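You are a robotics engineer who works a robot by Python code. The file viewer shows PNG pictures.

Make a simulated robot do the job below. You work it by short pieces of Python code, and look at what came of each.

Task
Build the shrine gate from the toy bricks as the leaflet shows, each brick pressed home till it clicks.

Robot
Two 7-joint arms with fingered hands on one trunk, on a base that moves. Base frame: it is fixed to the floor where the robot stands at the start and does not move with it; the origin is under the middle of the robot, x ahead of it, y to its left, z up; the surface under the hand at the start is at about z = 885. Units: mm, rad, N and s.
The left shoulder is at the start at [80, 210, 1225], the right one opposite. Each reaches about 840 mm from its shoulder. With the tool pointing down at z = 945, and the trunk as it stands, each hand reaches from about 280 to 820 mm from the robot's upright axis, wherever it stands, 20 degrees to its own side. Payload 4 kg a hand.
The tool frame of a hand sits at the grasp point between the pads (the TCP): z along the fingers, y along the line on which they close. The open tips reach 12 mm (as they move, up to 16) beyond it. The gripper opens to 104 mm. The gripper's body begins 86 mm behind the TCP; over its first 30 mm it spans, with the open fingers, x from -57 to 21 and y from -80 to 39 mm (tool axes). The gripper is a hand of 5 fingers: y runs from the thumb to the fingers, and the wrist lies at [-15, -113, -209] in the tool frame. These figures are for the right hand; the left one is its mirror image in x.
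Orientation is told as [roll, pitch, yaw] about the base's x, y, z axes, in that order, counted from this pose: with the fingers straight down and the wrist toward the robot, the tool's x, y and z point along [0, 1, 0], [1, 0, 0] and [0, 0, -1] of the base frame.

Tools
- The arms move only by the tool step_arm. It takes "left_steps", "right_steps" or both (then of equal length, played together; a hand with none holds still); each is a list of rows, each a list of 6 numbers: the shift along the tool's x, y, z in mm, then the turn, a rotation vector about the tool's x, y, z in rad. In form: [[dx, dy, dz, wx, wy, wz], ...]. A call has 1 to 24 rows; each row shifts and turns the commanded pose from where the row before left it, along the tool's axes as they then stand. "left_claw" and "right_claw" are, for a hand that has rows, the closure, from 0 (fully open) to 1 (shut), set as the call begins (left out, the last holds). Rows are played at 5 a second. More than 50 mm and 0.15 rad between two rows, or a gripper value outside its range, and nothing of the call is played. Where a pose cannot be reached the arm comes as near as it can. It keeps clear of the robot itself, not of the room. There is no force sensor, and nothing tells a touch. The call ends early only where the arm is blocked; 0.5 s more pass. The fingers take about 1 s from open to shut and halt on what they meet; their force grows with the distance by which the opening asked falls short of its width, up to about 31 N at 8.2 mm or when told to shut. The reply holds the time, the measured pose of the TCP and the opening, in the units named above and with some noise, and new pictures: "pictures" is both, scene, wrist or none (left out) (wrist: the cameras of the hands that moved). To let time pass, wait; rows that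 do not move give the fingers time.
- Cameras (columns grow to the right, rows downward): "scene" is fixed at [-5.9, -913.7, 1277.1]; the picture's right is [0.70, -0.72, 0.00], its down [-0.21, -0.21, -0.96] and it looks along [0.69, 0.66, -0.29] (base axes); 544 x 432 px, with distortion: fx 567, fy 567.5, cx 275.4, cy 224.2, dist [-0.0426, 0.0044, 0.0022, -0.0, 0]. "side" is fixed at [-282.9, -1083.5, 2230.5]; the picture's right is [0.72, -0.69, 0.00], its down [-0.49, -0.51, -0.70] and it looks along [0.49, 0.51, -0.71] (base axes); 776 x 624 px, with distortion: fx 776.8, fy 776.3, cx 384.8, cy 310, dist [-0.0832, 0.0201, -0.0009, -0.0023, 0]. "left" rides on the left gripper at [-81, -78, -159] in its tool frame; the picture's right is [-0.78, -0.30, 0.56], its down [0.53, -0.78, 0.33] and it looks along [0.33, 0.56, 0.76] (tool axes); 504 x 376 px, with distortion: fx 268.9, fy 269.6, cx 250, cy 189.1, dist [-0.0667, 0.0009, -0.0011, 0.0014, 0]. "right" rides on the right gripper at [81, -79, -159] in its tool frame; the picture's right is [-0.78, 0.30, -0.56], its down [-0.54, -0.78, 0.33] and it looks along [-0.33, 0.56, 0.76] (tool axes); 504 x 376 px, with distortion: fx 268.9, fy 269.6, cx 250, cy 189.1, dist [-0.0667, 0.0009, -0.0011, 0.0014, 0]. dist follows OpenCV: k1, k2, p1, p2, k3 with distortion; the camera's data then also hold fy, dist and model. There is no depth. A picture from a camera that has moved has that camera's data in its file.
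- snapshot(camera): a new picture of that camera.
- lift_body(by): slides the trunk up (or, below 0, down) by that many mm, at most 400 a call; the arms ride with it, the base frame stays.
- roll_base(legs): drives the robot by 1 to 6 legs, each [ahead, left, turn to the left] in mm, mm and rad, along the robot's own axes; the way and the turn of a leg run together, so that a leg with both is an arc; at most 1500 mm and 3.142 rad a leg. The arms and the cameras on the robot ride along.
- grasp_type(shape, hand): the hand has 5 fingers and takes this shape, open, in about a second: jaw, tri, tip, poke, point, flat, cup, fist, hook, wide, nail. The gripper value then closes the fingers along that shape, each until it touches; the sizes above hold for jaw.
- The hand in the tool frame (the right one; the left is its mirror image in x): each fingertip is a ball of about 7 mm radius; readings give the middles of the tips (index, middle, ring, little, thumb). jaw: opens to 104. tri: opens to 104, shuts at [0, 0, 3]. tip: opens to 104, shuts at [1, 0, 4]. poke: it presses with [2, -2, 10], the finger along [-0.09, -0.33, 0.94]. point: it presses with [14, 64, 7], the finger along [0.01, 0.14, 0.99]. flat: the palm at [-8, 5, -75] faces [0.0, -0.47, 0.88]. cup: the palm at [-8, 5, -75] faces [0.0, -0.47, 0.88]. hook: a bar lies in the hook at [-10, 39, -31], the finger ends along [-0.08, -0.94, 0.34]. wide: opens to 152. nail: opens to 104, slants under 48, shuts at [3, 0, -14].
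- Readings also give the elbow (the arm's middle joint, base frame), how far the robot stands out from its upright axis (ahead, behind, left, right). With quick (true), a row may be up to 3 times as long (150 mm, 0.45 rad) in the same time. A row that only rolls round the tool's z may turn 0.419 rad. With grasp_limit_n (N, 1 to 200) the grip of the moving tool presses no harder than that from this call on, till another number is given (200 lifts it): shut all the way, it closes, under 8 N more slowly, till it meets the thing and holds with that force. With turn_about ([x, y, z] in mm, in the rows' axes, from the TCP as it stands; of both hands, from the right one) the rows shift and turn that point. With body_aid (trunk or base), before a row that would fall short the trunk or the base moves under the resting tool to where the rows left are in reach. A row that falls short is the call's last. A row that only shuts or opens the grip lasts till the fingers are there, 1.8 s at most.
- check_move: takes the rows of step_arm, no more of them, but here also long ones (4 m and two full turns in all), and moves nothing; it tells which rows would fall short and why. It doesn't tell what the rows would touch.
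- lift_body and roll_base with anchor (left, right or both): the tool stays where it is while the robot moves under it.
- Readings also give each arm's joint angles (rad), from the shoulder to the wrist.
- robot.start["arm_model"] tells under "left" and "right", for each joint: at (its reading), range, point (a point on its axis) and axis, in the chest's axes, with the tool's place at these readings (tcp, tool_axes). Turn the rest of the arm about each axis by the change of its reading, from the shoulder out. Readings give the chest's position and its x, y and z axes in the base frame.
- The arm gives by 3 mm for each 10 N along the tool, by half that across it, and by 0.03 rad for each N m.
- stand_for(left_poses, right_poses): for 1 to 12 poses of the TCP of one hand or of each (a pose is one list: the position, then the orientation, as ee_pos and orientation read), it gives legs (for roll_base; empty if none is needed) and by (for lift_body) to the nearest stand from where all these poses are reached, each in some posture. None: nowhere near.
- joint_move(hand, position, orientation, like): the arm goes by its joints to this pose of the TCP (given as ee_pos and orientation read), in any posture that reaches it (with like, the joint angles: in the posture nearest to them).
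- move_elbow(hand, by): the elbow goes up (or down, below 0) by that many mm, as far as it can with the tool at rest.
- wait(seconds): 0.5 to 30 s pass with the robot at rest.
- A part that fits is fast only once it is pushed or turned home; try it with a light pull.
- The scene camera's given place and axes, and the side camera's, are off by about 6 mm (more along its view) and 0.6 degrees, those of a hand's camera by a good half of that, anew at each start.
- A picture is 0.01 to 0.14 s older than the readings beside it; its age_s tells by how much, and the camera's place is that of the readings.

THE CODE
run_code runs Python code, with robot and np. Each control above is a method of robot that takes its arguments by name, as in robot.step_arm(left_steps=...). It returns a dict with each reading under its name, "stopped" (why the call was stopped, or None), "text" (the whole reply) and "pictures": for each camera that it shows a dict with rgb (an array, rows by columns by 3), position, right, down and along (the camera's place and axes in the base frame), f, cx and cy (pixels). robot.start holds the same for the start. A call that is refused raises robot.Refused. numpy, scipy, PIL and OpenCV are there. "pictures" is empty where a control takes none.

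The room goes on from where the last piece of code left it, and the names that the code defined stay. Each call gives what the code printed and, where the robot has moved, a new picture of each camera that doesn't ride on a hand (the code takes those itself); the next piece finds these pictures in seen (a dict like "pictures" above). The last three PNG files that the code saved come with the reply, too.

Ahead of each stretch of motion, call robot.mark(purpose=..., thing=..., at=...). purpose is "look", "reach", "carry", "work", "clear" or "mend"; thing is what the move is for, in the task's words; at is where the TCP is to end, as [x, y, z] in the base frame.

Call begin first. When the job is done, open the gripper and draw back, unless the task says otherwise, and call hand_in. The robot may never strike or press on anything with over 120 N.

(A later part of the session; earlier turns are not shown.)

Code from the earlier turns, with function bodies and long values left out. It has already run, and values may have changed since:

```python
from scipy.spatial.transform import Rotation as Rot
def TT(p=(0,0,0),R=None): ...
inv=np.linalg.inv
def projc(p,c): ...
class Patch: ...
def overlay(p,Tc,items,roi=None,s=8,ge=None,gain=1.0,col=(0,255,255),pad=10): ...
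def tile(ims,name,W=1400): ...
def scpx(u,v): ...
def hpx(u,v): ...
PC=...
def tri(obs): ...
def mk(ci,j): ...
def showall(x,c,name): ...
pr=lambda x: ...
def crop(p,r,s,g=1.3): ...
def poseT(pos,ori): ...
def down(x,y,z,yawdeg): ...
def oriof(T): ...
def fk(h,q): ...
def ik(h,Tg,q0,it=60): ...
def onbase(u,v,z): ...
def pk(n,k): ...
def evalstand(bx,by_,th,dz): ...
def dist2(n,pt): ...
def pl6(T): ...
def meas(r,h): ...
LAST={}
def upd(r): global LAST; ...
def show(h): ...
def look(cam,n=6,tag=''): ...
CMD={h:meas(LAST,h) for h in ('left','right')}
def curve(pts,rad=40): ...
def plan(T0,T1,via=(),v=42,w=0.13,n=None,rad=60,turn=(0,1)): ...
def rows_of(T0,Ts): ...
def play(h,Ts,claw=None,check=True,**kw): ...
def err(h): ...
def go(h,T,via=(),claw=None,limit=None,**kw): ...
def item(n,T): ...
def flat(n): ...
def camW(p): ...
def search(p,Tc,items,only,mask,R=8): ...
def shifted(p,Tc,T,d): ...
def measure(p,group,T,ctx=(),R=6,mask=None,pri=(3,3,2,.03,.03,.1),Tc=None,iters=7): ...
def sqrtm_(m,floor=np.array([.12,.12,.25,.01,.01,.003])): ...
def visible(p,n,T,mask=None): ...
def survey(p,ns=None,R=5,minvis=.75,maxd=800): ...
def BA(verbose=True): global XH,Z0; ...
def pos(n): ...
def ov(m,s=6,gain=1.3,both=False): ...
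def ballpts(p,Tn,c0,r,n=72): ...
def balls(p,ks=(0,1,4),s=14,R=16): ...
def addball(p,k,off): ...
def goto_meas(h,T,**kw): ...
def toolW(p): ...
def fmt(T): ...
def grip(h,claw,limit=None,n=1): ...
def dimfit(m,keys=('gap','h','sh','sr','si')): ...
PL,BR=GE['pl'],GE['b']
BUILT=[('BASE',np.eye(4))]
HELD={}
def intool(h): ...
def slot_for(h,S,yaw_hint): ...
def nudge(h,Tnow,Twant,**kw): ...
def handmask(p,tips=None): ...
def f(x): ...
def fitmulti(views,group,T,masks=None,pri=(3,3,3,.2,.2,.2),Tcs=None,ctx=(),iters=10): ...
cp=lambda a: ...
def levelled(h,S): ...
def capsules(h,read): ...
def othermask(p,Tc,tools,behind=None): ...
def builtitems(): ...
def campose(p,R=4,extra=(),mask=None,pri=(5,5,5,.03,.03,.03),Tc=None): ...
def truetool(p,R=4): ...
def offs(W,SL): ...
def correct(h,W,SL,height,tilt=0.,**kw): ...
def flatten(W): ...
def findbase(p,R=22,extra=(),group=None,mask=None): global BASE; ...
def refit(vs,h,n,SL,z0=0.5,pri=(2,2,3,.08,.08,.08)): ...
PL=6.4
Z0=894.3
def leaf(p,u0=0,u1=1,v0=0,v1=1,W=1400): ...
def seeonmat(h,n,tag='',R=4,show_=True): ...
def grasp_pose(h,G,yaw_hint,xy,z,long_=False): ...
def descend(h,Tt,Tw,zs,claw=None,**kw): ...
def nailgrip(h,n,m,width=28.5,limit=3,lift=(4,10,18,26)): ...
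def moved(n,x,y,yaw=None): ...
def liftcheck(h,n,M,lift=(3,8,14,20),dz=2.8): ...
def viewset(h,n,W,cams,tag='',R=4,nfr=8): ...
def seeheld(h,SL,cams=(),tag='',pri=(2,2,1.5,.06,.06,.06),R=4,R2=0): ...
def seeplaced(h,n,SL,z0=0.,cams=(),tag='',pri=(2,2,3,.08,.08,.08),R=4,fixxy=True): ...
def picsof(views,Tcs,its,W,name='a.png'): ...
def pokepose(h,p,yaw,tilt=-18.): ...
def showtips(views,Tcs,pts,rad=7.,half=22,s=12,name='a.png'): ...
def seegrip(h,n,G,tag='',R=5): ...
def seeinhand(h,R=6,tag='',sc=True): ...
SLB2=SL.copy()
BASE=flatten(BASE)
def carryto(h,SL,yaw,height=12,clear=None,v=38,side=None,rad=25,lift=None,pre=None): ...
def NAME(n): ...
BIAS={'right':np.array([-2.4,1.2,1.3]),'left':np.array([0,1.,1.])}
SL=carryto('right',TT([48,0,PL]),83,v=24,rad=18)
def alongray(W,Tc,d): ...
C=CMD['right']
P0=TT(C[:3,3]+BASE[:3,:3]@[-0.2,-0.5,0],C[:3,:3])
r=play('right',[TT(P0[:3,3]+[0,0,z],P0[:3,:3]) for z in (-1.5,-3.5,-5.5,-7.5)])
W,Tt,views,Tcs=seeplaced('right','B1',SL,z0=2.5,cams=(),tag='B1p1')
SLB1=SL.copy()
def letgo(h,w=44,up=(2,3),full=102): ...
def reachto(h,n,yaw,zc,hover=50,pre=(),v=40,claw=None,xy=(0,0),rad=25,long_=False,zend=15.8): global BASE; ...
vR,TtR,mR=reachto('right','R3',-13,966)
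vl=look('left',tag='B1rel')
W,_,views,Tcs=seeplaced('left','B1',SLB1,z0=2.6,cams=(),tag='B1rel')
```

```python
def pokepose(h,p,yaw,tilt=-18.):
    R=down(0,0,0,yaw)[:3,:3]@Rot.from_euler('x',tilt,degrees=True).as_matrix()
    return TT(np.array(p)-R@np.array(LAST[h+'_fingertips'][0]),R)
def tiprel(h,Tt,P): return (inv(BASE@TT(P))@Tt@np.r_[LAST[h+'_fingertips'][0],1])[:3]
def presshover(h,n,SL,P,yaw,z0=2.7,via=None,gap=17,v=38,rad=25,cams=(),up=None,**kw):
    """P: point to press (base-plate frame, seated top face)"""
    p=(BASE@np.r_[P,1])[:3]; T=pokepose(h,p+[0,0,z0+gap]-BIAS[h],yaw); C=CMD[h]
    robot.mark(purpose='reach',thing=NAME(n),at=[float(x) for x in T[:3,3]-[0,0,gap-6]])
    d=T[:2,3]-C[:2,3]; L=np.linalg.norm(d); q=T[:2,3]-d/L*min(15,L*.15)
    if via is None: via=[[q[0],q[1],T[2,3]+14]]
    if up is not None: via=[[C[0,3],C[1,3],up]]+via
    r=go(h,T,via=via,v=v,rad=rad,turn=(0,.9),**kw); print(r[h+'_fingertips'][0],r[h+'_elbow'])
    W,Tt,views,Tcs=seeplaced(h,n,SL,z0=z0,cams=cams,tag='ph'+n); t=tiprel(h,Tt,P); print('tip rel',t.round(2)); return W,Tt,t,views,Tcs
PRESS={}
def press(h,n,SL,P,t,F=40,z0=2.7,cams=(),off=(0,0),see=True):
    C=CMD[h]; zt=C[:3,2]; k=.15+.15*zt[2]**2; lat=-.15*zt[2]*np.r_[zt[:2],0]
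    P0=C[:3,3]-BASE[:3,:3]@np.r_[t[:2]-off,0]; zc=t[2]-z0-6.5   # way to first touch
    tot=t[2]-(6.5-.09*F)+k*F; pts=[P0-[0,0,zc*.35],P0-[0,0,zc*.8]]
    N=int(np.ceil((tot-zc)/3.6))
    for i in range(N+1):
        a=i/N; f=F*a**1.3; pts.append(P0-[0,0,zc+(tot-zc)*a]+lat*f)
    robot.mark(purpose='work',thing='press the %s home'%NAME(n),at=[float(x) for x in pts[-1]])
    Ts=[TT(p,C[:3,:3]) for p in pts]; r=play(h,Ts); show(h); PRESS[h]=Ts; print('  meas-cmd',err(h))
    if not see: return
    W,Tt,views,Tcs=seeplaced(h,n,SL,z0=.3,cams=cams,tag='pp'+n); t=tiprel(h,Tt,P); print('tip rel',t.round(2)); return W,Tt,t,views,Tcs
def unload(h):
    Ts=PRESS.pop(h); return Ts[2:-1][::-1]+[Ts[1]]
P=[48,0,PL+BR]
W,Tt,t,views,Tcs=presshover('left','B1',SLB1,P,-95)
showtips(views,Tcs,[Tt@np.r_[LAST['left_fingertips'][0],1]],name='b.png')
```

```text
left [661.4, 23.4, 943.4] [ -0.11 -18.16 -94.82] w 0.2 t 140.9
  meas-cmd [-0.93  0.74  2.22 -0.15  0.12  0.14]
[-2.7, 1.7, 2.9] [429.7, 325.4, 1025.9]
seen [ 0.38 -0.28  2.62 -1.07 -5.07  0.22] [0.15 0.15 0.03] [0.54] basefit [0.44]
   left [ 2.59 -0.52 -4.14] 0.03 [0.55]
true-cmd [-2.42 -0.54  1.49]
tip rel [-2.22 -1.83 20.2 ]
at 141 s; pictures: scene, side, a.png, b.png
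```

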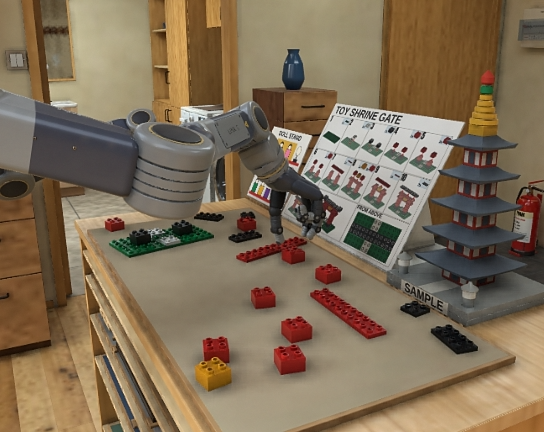

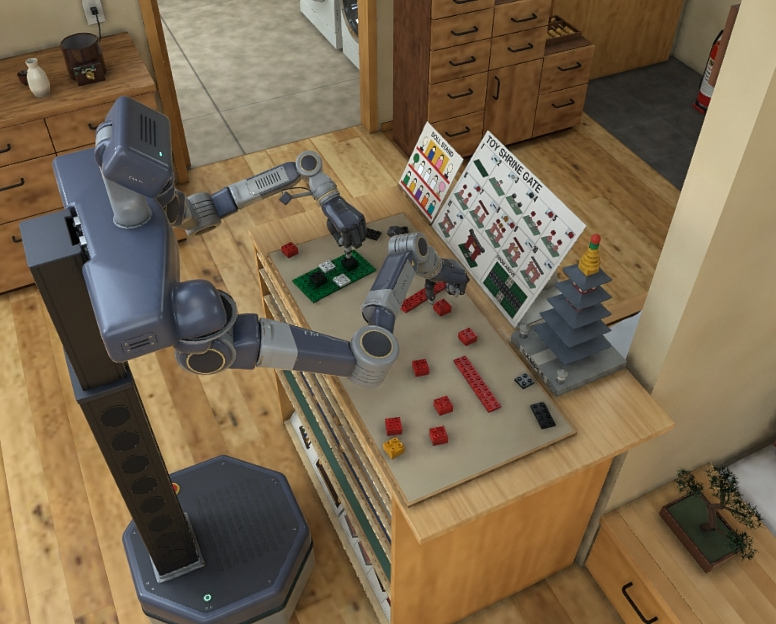

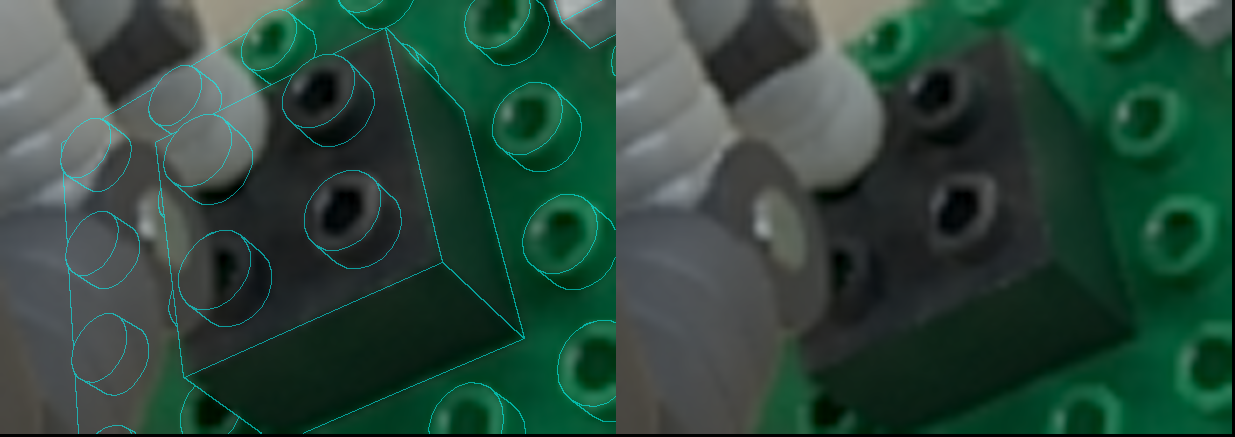

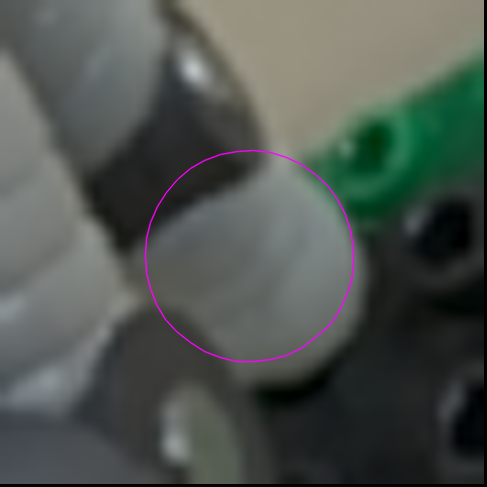

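```python
W,Tt,t,views,Tcs=press('left','B1',SLB1,P,t,F=40,off=(-.4,0))
```

```text
left [663.6, 23.7, 925.9] [  0.17 -18.96 -94.71] w 0.2 t 143.0
  meas-cmd [-0.6   1.2  13.45 -0.98 -0.08  0.34]
seen [ 0.26 -0.43  0.01 -0.92 -0.39 -0.42] [0.4  0.55 0.6 ] [0.69] basefit [0.46]
   left [ 0.32 -0.54 -0.27] 0.24 [0.7]
true-cmd [-1.14 -0.17 13.34]
tip rel [1.59 1.56 2.92]
at 143 s; pictures: scene, side, a.png
```

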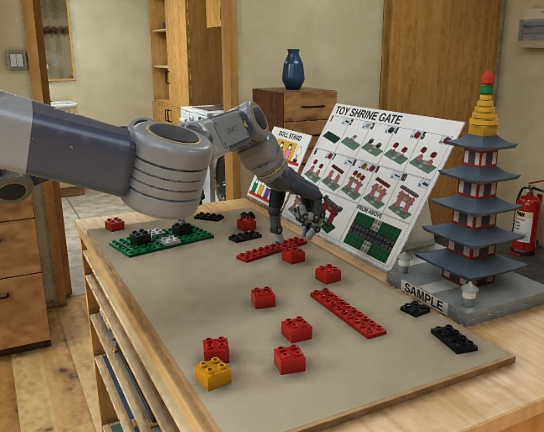

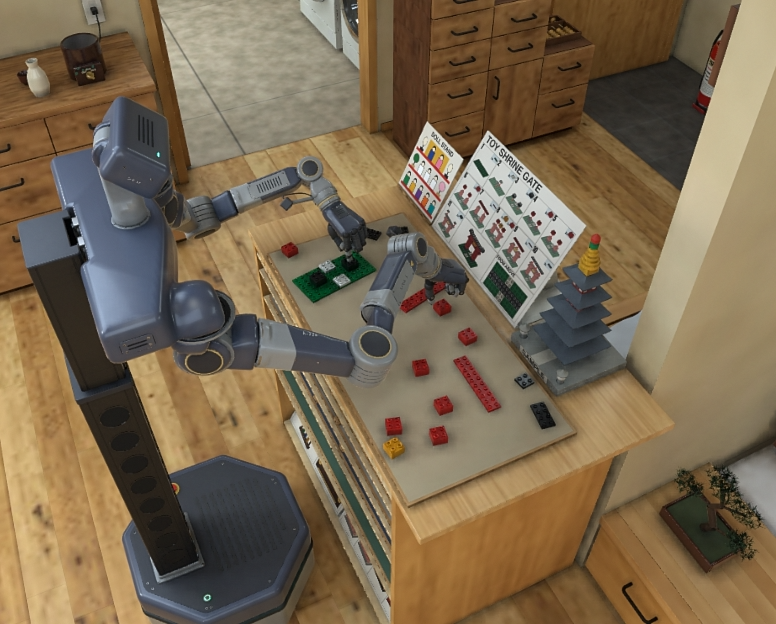

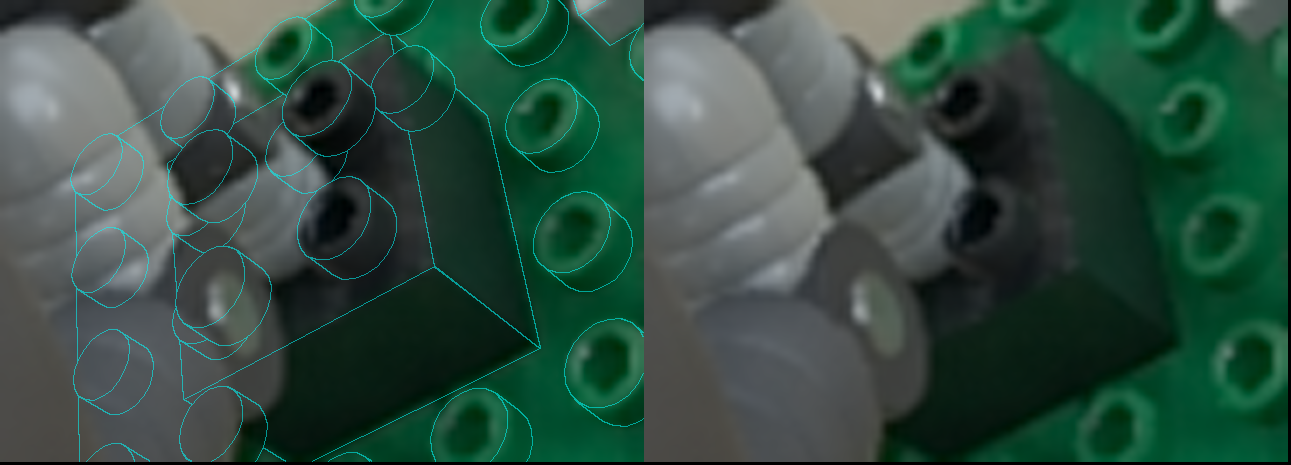

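```python
BUILT.append(('B1',SLB1))
r=play('left',unload('left'),check=False)
BIAS['left']=np.array([-1.5,0.3,1.2])
P=[-48,0,PL+BR]
W,Tt,t,views,Tcs=presshover('left','B2',SLB2,P,-95,up=955,v=26,rad=15)
print(fmt(BASE))
```

```text
left [568.0, 33.9, 943.6] [  0.   -18.11 -94.88] w 0.2 t 146.4
  meas-cmd [ 0.19  0.35  2.37 -0.11  0.01  0.12]
[-1.8, 0.0, 2.4] [353.1, 338.7, 983.4]
seen [ 0.35 -0.56  2.67 -1.02 -3.13  0.34] [0.13 0.14 0.03] [0.5] basefit [0.45]
   left [ 2.72  0.1  -2.4 ] 0.03 [0.52]
true-cmd [-1.27 -1.19  3.54]
tip rel [ 0.69 -1.07 22.24]
[611.77  27.16 894.65   0.     0.    -6.9 ]
at 146 s; pictures: scene, side, a.png
```

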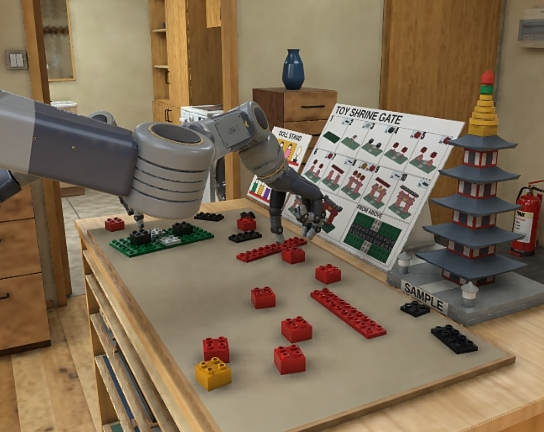

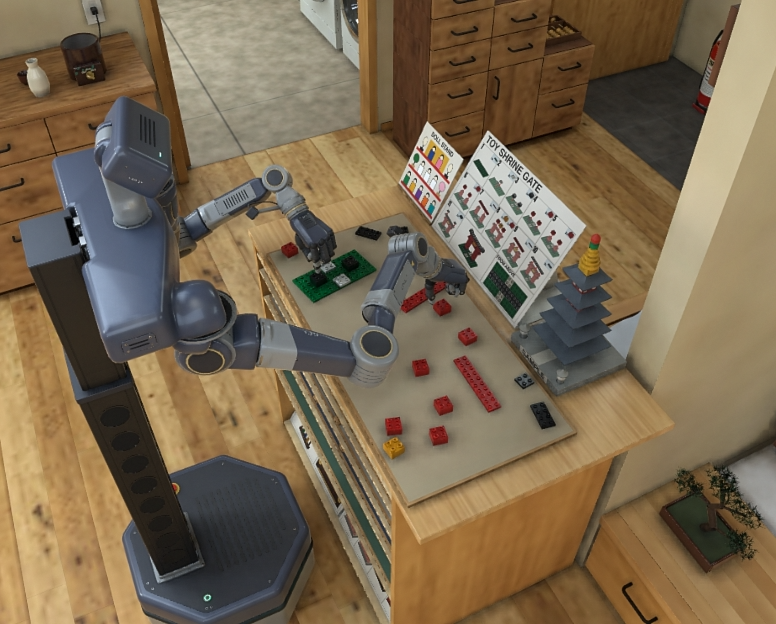

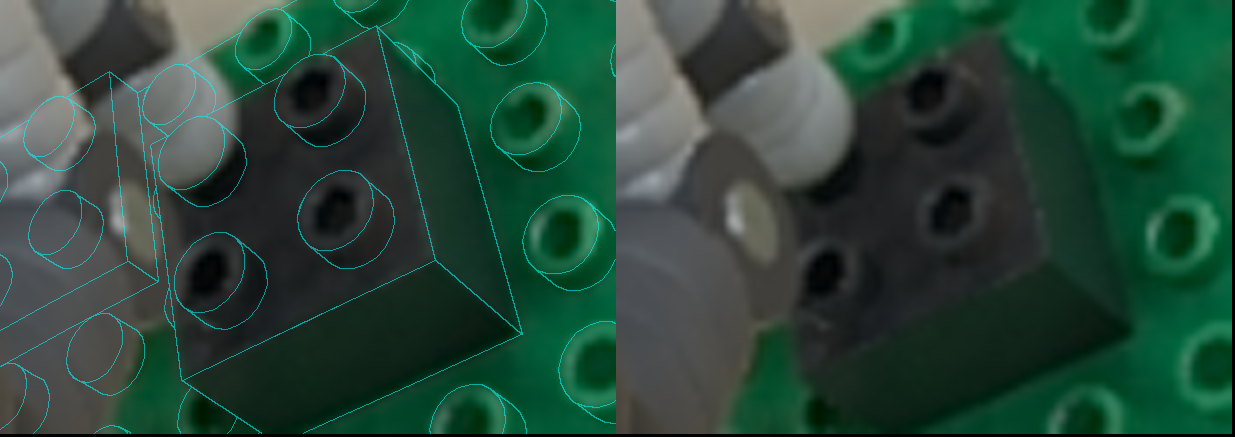

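```python
W,Tt,t,views,Tcs=press('left','B2',SLB2,P,t,F=38,off=(-.7,-.3)); print(LAST['left_fingertips'][0])
```

```text
left [567.6, 32.8, 924.4] [  0.11 -19.08 -94.6 ] w 0.2 t 148.5
  meas-cmd [ 1.23 -0.02 13.19 -1.08 -0.02  0.44]
seen [-0.27  0.22  0.82  0.28  0.56 -0.85] [0.41 0.52 0.63] [0.71] basefit [0.47]
   left [0.53 0.38 0.27] 0.23 [0.72]
true-cmd [-1.1   0.16 14.99]
tip rel [-0.63 -0.66  3.68]
[-1.8, 0.0, 2.4]
at 148 s; pictures: scene, side, a.png
```

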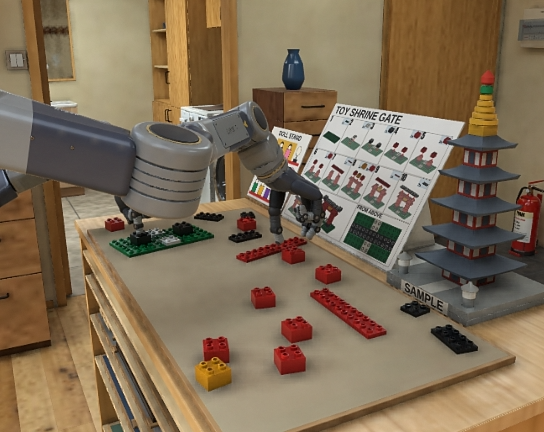

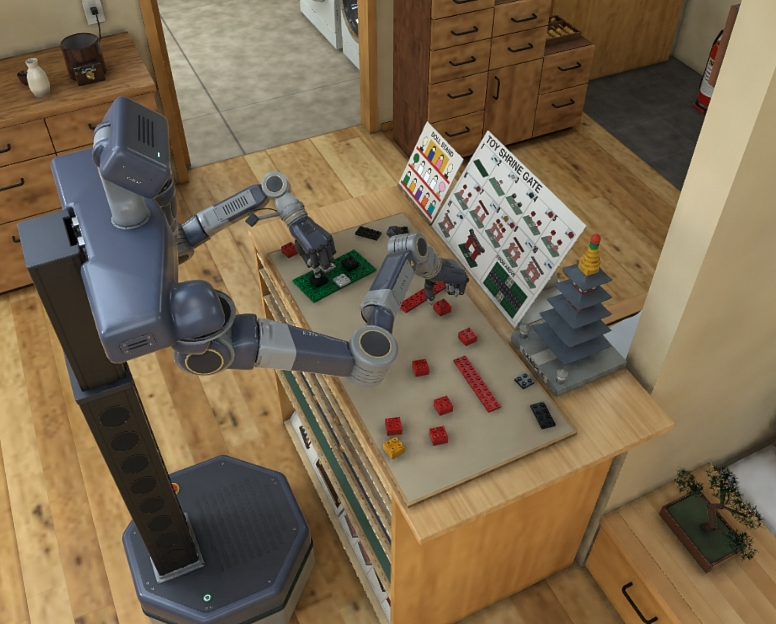

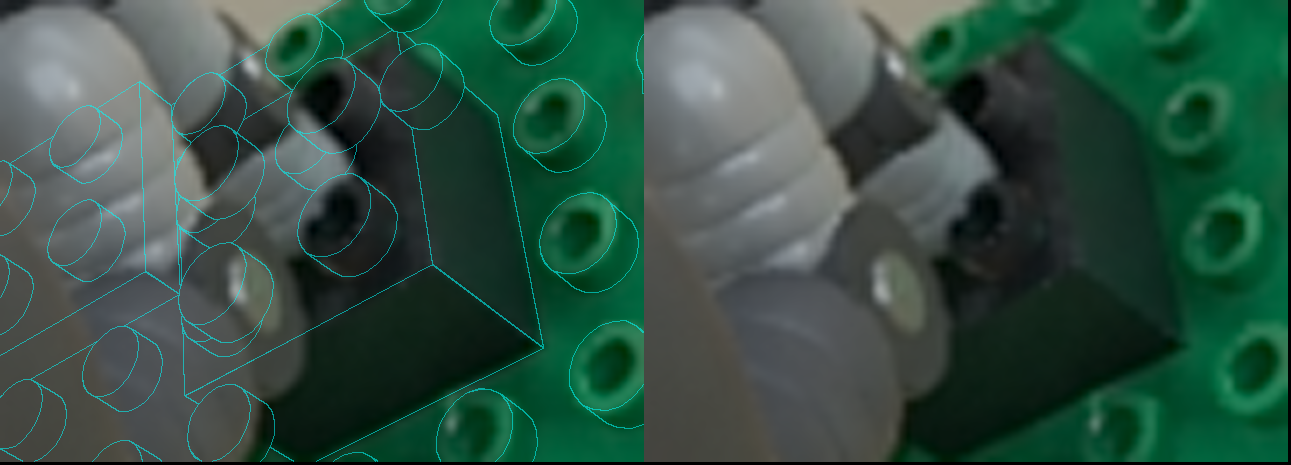

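```python
BUILT.append(('B2',SLB2))
def retreat(h,T,up,thing,pre=(),v=40):
    Ts=unload(h); robot.mark(purpose='clear',thing=thing,at=[float(x) for x in T[:3,3]])
    C=Ts[-1]; Ts=Ts+plan(C,T,via=[[C[0,3],C[1,3],up]]+list(pre),rad=25,v=v,turn=(.1,1))
    r=play(h,Ts); show(h); print(r[h+'_elbow']); return r
WAITL=down(640,245,990,-95)
r=retreat('left',WAITL,975,'black brick')
def checkseats(cams,names,R=6,tag='chk',pic=True):
    global BUILT
    vs=[look(c,8,tag=tag) for c in cams]; findbase(vs[0],R=R); keep=list(BUILT); ims=[]
    for v in vs:
        Tt,Tc,m=truetool(v) if v['cam'] in('left','right') else (None,campose(v)[0] if isinstance(campose(v),tuple) else campose(v),None)
        for n in names:
            L=dict(keep)[n]; ctx=[item(a,BASE@b) for a,b in keep if a!=n]
            W1,sd,rm=fitmulti([v],[item(n,np.eye(4))],BASE@L,Tcs=[Tc],ctx=ctx,pri=(.02,.02,3,.02,.02,.001)); print('  ',v['cam'],n,offs(W1,L)[2:5],sd[2].round(2),rm)
        if pic:
            P=np.array([projc(v,(inv(Tc)@BASE@dict(keep)[n]@[x,y,z,1])[:3]) for n in names for x in(-26,26) for y in(-26,26) for z in(-6,26)])
            roi=[max(0,int(P[:,0].min())),max(0,int(P[:,1].min())),min(v['rgb'].shape[1],int(P[:,0].max())),min(v['rgb'].shape[0],int(P[:,1].max()))]
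            o,im=overlay(v,Tc,builtitems(),roi=roi,s=max(2,min(10,690//(roi[2]-roi[0])))); ims+=[o,im]
    if pic: tile(ims,'a.png')
    return vs
vs=checkseats(['left'],['B1','B2','G1','G2'])
```

```text
left [639.9, 246.0, 990.7] [ -0.11  -0.23 -95.  ] w 0.2 t 152.0
[389.2, 420.0, 1091.6]
BASE [611.33  25.71 895.03   0.16  -0.12  -6.6 ] 0.36
   left B1 [-0.03 -0.06  0.49] 0.29 [0.41]
   left B2 [-0.03 -0.26  0.04] 0.25 [0.39]
   left G1 [-0.06 -0.67 -0.03] 0.12 [0.32]
   left G2 [ 0.14 -0.38  0.09] 0.18 [0.39]
at 152 s; pictures: scene, side, a.png
```

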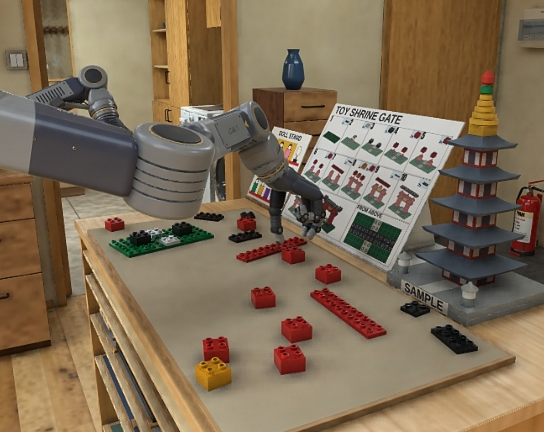

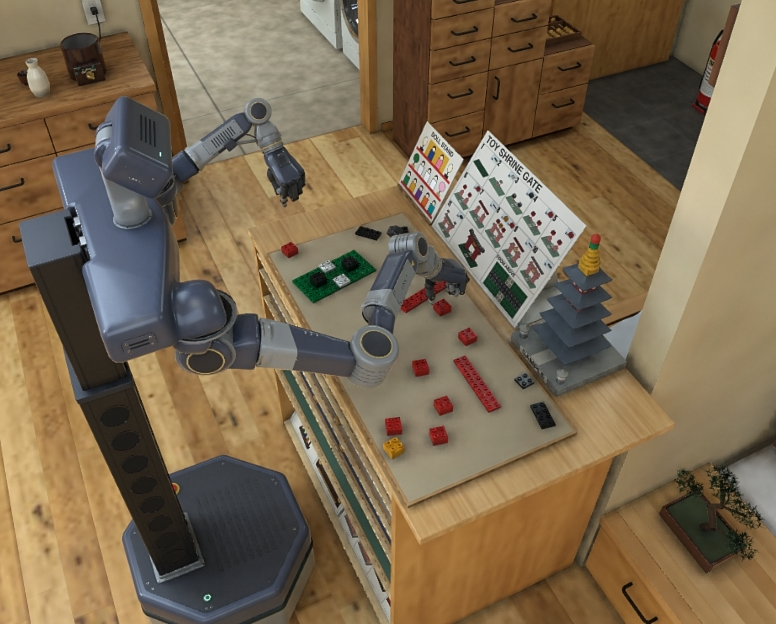

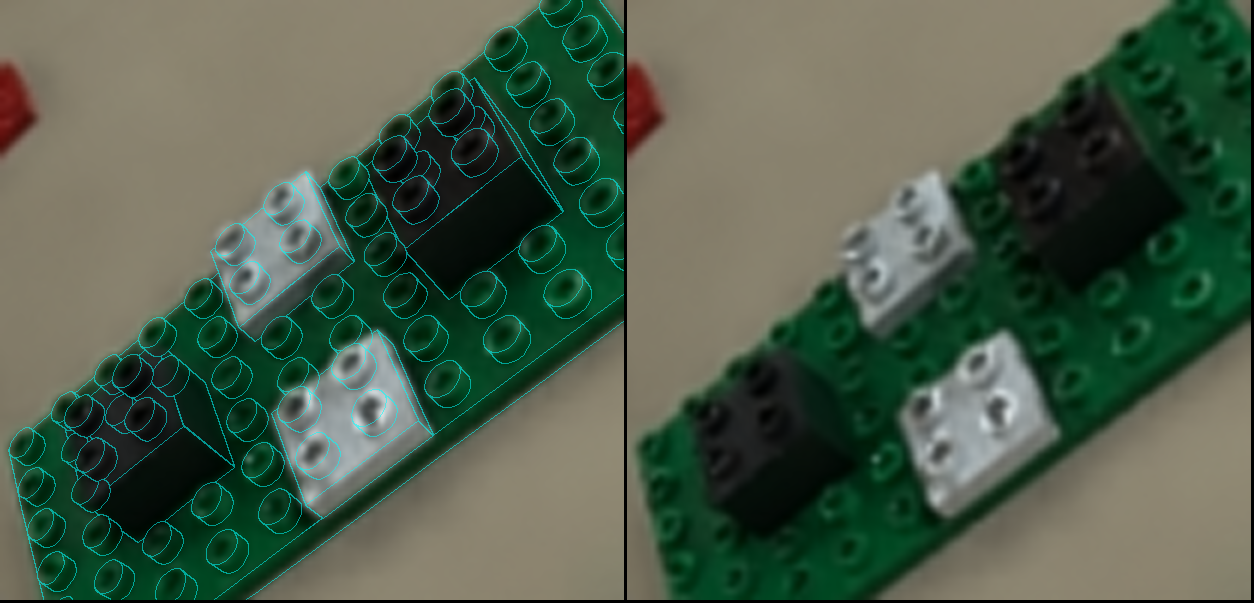

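```python
def pickbrick(h,n,Tt,m,yaw,w=25,z=15.5,rows=3,limit=4):
    Tw=grasp_pose(h,m['W'],yaw,(0,-0.4),m['W'][2,3]+z); d=Tt[2,3]-Tw[2,3]
    robot.mark(purpose='reach',thing=NAME(n),at=[float(x) for x in Tw[:3,3]])
    r=descend(h,Tt,Tw,(d*.75,d*.38,d*.12,0))
    r=grip(h,1-w/102,limit,n=rows)
    v,Tt,mm=seegrip(h,n,m['W'])
    s=look('scene',10); c=projc(s,(inv(camW(s))@mm['W'])[:3,3]).astype(int)
    tile([ov(mm,8,both=True),crop(s,[c[0]-40,c[1]-45,c[0]+40,c[1]+20],9)],'a.png'); return v,Tt,mm
v,Tt,mm=pickbrick('right','R3',TtR,mR,-13)
```

```text
right [719.0, -242.5, 908.4] [ -0.23  -0.23 -13.18] w 44.8 t 153.2
right [719.1, -242.4, 910.2] [ -0.23  -0.23 -13.18] w 25.6 t 154.9
  tips [[8.5, 18.2, 4.0], [-8.8, 18.7, 3.0]] [0.1, -19.2, 2.3] err [-1.54  1.37  2.06 -0.11 -0.14  0.31]
held [  -0.12    0.07   16.07 -179.96   -0.18   88.89] 0.41 [0.18 0.15 0.26] moved [ 1.05  1.19  0.57 -0.15 -0.02  1.39]
at 155 s; pictures: scene, side, a.png
```

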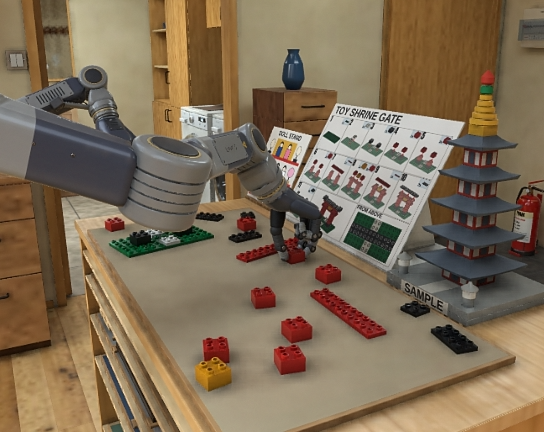

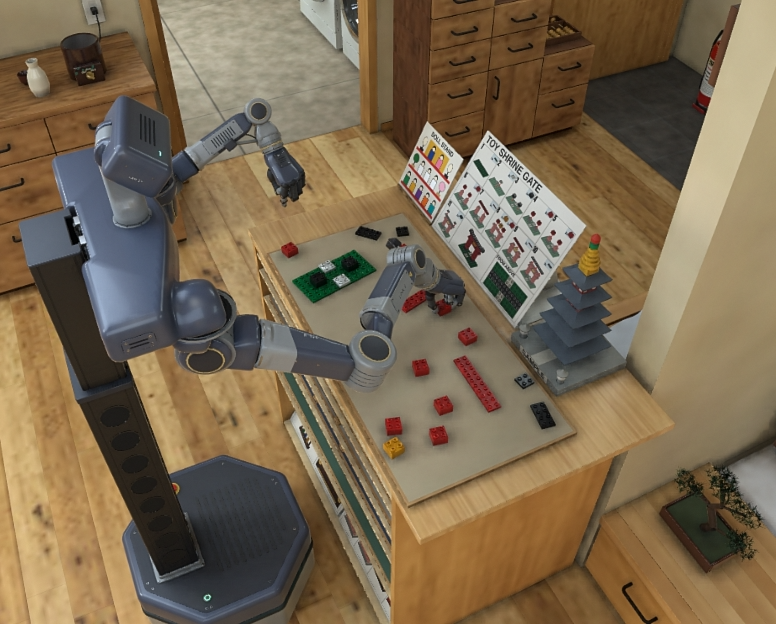

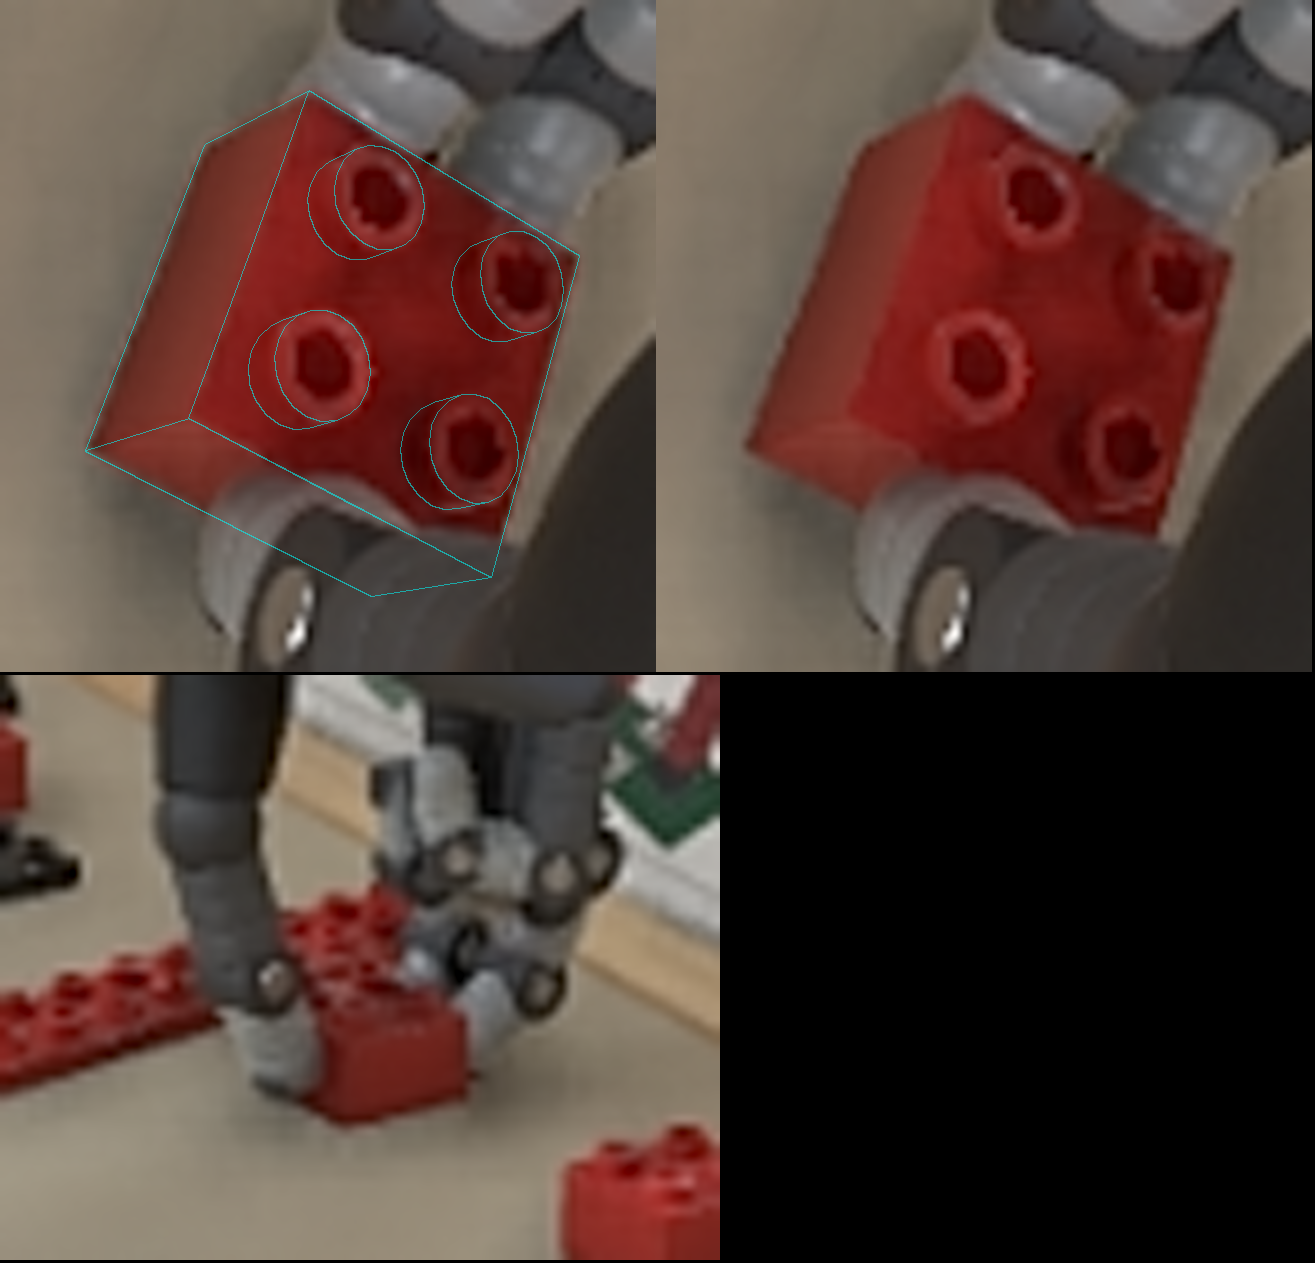

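```python
SL=carryto('right',TT([48,0,PL+BR]),-7,height=11,clear=964,lift=955)
W,Tt,views,Tcs=seeheld('right',SL,cams=('left',),tag='R3h',R2=6)
```

```text
right [660.5, 20.6, 947.6] [-0.17 -0.11 -7.68] w 23.7 t 157.6
  meas-cmd [-0.85  1.48  1.58 -0.19 -0.09  0.03]
[[8.5, 18.2, 4.0], [-8.7, 19.3, 3.9]] [0.1, -20.1, 3.1] [407.4, -247.2, 1150.4]
predicted [ 1.09 -0.92 10.95  0.02  0.02  0.28] basefit [0.36, 0.39]
seen [ 0.5  -1.09 10.41  0.17 -0.76  1.55] [0.12 0.1  0.12] [0.36, 0.28] in tool [  -0.3    -0.52   16.61 -179.81    0.59   87.62]
true-cmd [-1.47  0.17  1.25]
at 158 s; pictures: scene, side, a.png
```

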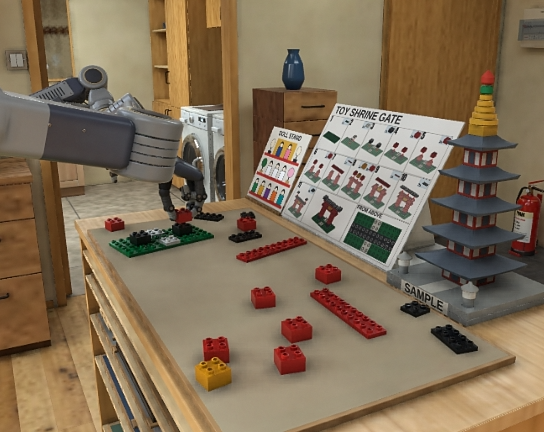

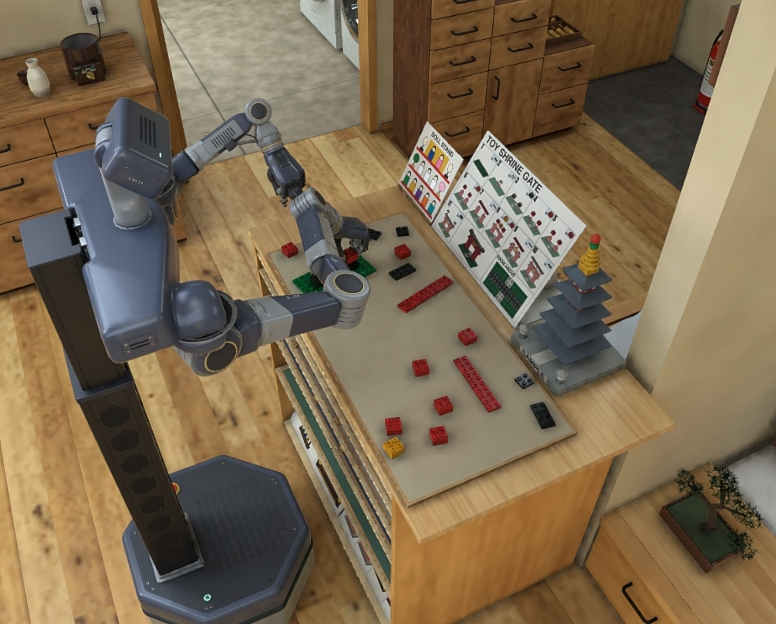

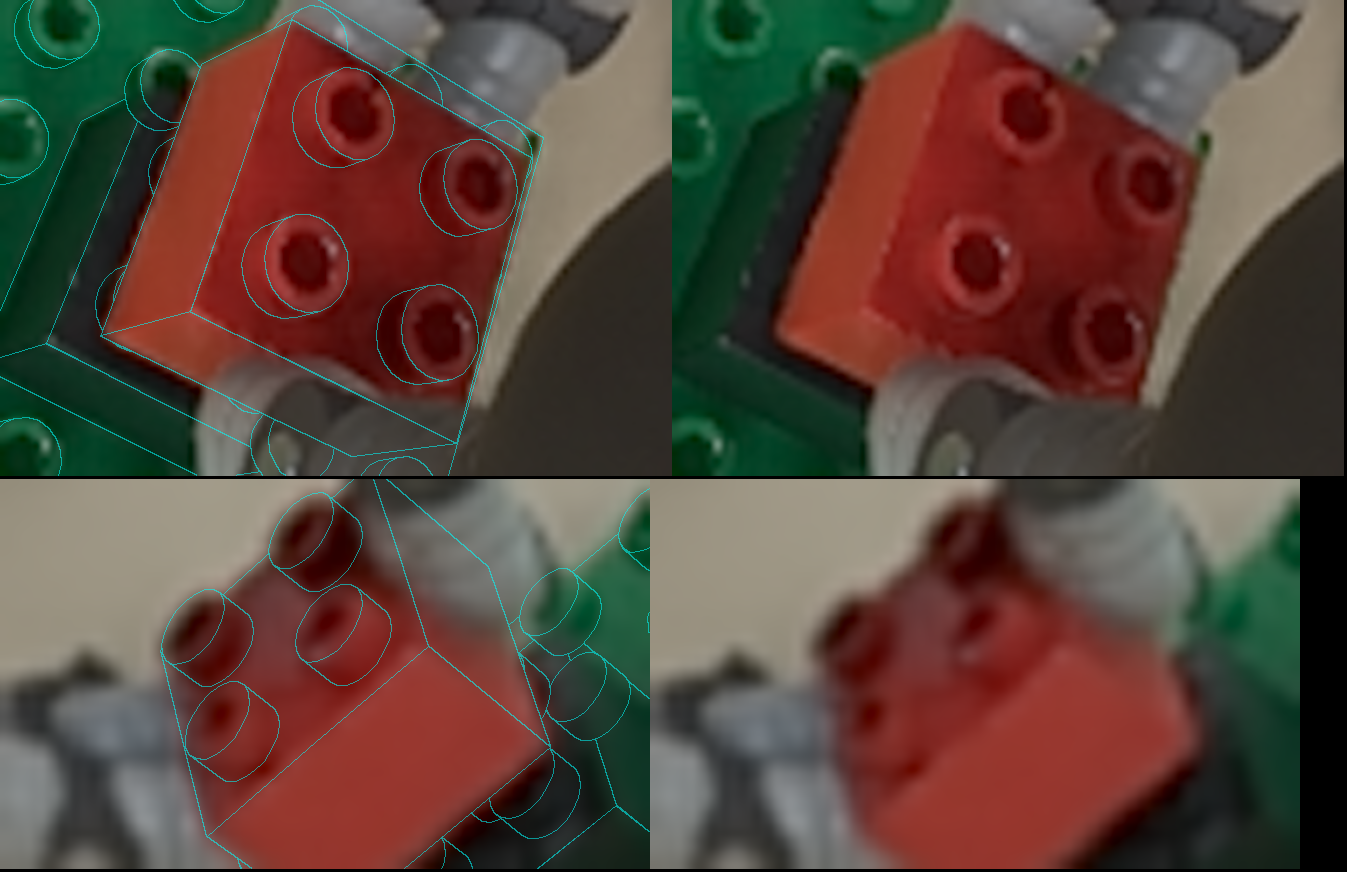

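```python
def setdown(h,W,SL,cams=(),end=-1.6,tol=1.3,tilt=0.,ray=0.):
    n=HELD[h][0]; hgt=offs(W,SL)[2]; Tn=correct(h,W,SL,5.6,tilt); d=hgt-5.6
    r=play(h,[TT(Tn[:3,3]+[0,0,z],Tn[:3,:3]) for z in (d*.6,d*.2,0)]); show(h)
    W,Tt,views,Tcs=seeheld(h,SL,cams=cams,tag=n+'h2',pri=(1,1,.6,.02,.02,.03))
    if ray: W=alongray(W,Tcs[0],ray)
    o=offs(W,SL)
    if np.hypot(o[0],o[1])>tol or abs(o[5])>2: print('NOT SET'); return W,Tt,views,Tcs
    Tn=correct(h,W,SL,o[2]); C=CMD[h]; p=C[:3,3]+.7*(Tn[:3,3]-C[:3,3]); d=o[2]-end
    r=play(h,[TT(p-[0,0,z*d],C[:3,:3]) for z in (.2,.47,.74,1)]); show(h); print(r[h+'_fingertips'][:2],r[h+'_fingertips'][4],err(h))
    W,Tt,views,Tcs=seeplaced(h,n,SL,z0=2.7,cams=cams,tag=n+'set'); print('in tool',fmt(inv(Tt)@W)); return W,Tt,views,Tcs
W,Tt,views,Tcs=setdown('right',W,SL,cams=('left',)); SLOT={'R3':SL.copy()}
```

```text
right [660.1, 21.3, 942.5] [-0.06  0.   -9.17] w 23.7 t 158.6
predicted [-0.58 -0.44  5.89  0.05 -0.71  0.02] basefit [0.36, 0.38]
seen [-0.68 -0.23  6.1   0.31 -0.73 -0.1 ] [0.11 0.1  0.12] [0.39, 0.27] in tool [  -0.1    -0.63   16.4  -179.55    0.62   87.74]
true-cmd [-2.07 -0.13  1.54]
right [660.6, 21.9, 936.3] [-0.11 -0.11 -9.17] w 23.6 t 159.9
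[[8.5, 18.2, 4.0], [-8.2, 19.3, 4.5]] [0.1, -20.1, 3.1] [-0.88  1.58  2.78 -0.13 -0.09  0.09]
seen [ 0.58 -0.51  2.62  0.71 -0.53  0.12] [0.14 0.12 0.13] [0.46, 0.26] basefit [0.36, 0.38]
   right [ 3.89  0.14 -0.51] 0.17 [0.47]
   left [2.96 0.56 0.62] 0.09 [0.26]
true-cmd [-1.78 -0.64  1.79]
in tool [  -0.06   -0.2    12.44 -179.17    0.35   87.47]
at 160 s; pictures: scene, side, a.png
```

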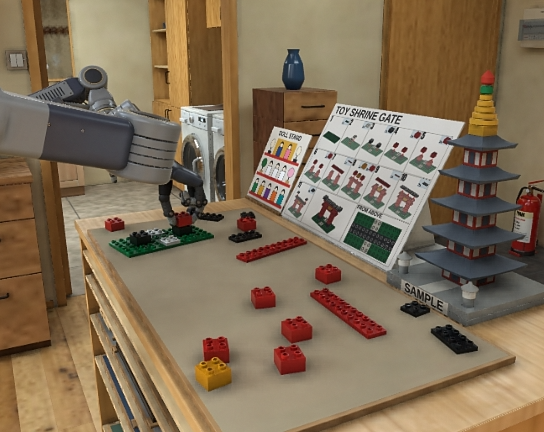

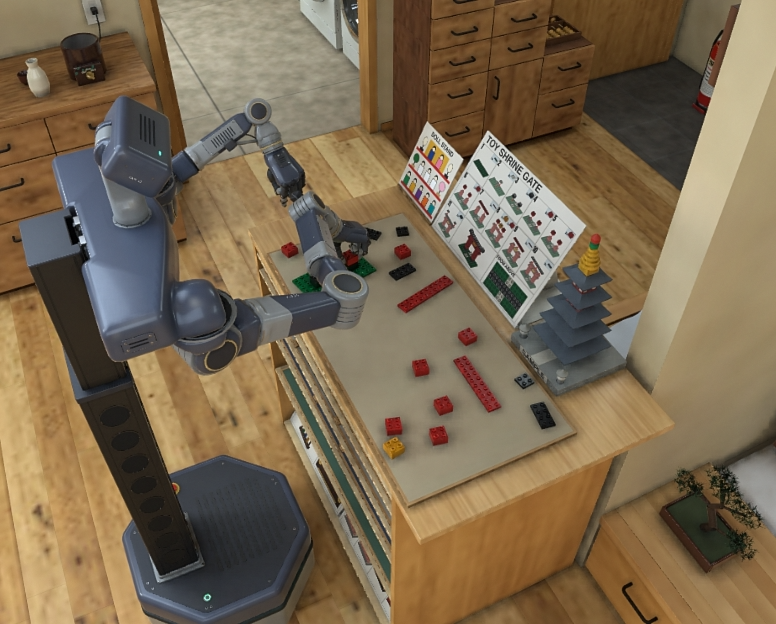

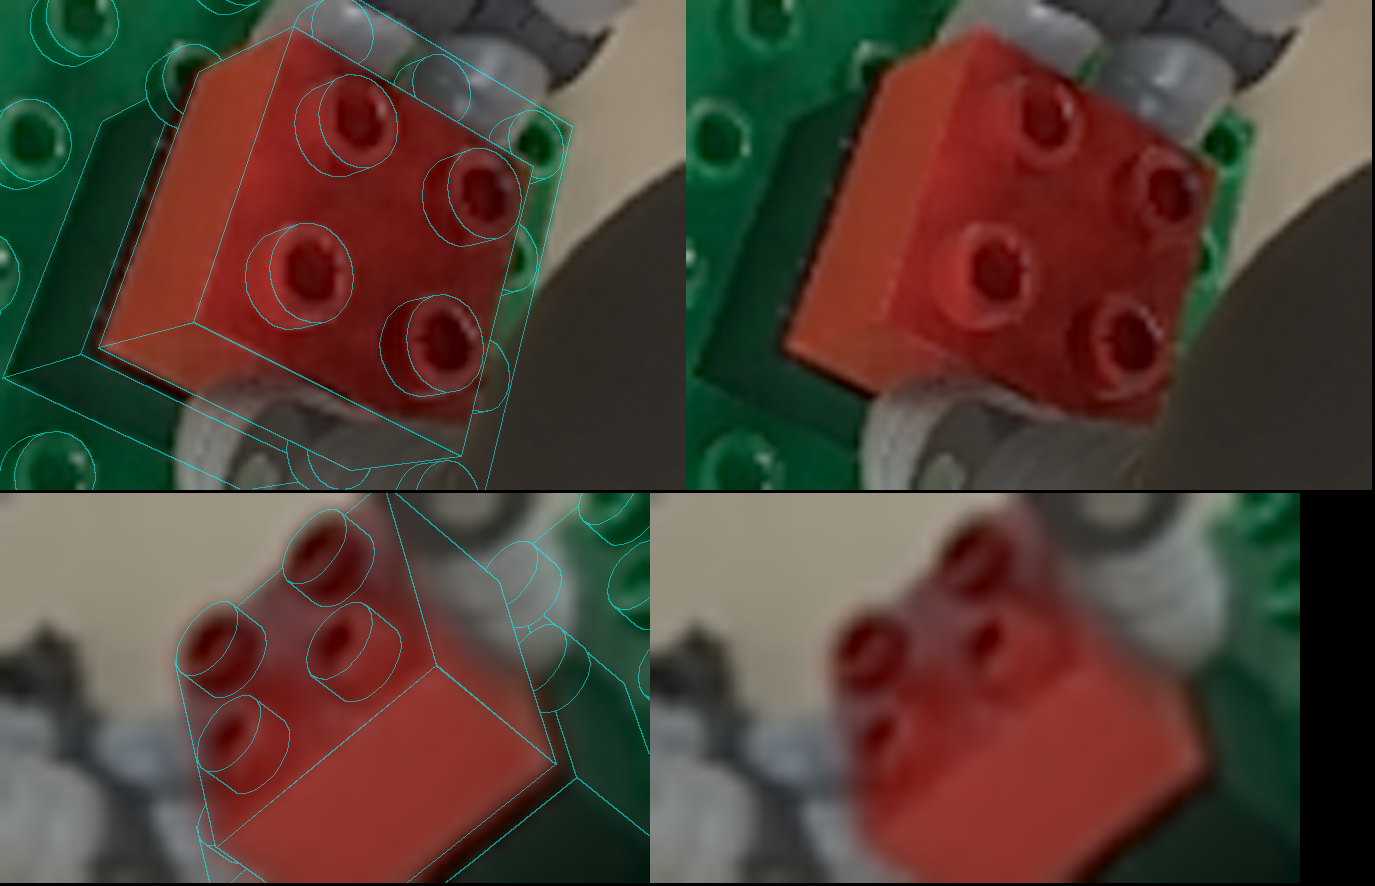

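```python
letgo('right',up=(1,2))
def reachable(h,T,via=None):
    C=CMD[h]; Ts=plan(C,T,via=via or [[C[0,3],C[1,3],max(C[2,3],T[2,3])+40],[T[0,3],T[1,3],T[2,3]+40]],v=100,w=.3)
    return robot.check_move(**{h+'_steps':rows_of(C,Ts)})['text'][:300].split('\n')[0]
for n,y in [('R2',-14),('R2',76),('R4',-12),('R4',78),('R5',60),('R5',-30),('R6',69),('R7',60),('R8',55),('R8',-35),('Y',80),('Y',-10)]:
    print(n,y,reachable('right',grasp_pose('right',flat(n),y,(0,0),Z0+14)))
vR,TtR,mR=reachto('right','R5',60,985)
```

```text
right [658.7, 20.6, 935.6] [-0.06 -0.11 -9.11] w 43.4 t 161.5
R2 -14 every row is in reach
R2 76 right hand would fall short: row 5, 6, 7 (row 5: joint 4 at its end (1 is at the shoulder); short by 18.0 mm and 0.122 rad; no clear posture reaches the last pose from here; it does with the base 200.0 mm ahead and 0.0 to the left; with body_aid the robot looks for a place from which the rows are in
R4 -12 every row is in reach
R4 78 right hand would fall short: row 6, 7 (row 6: joint 4 at its end (1 is at the shoulder); short by 14.0 mm and 0.052 rad; no clear posture reaches the last pose from here; it does with the base 100.0 mm ahead and 0.0 to the left; it does with the tool turned by [-0.105, -0.506, 0.0] rad about the bas
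R5 60 every row is in reach
R5 -30 every row is in reach
R6 69 every row is in reach
R7 60 every row is in reach
R8 55 every row is in reach
R8 -35 every row is in reach
Y 80 every row is in reach
Y -10 every row is in reach
right [546.7, -337.2, 943.4] [ 0.   -0.29 59.36] w 43.4 t 165.1
  meas-cmd [-1.99  1.78  0.05  0.25 -0.15  0.03]
[[9.0, 29.7, 3.7], [-7.8, 29.4, 3.1]] [-0.4, -30.2, 2.7] [203.9, -471.9, 1110.3]
R5 [ 546.41 -337.76  894.73    0.01   -0.03  -30.79] 0.46 in tool [   0.65    0.13   49.76  179.76    0.1  -179.85] true-cmd [-1.85  0.55  1.14] [('R5', 1.2), ('L1', 3.6)]
at 165 s; pictures: scene, side, b.png
```

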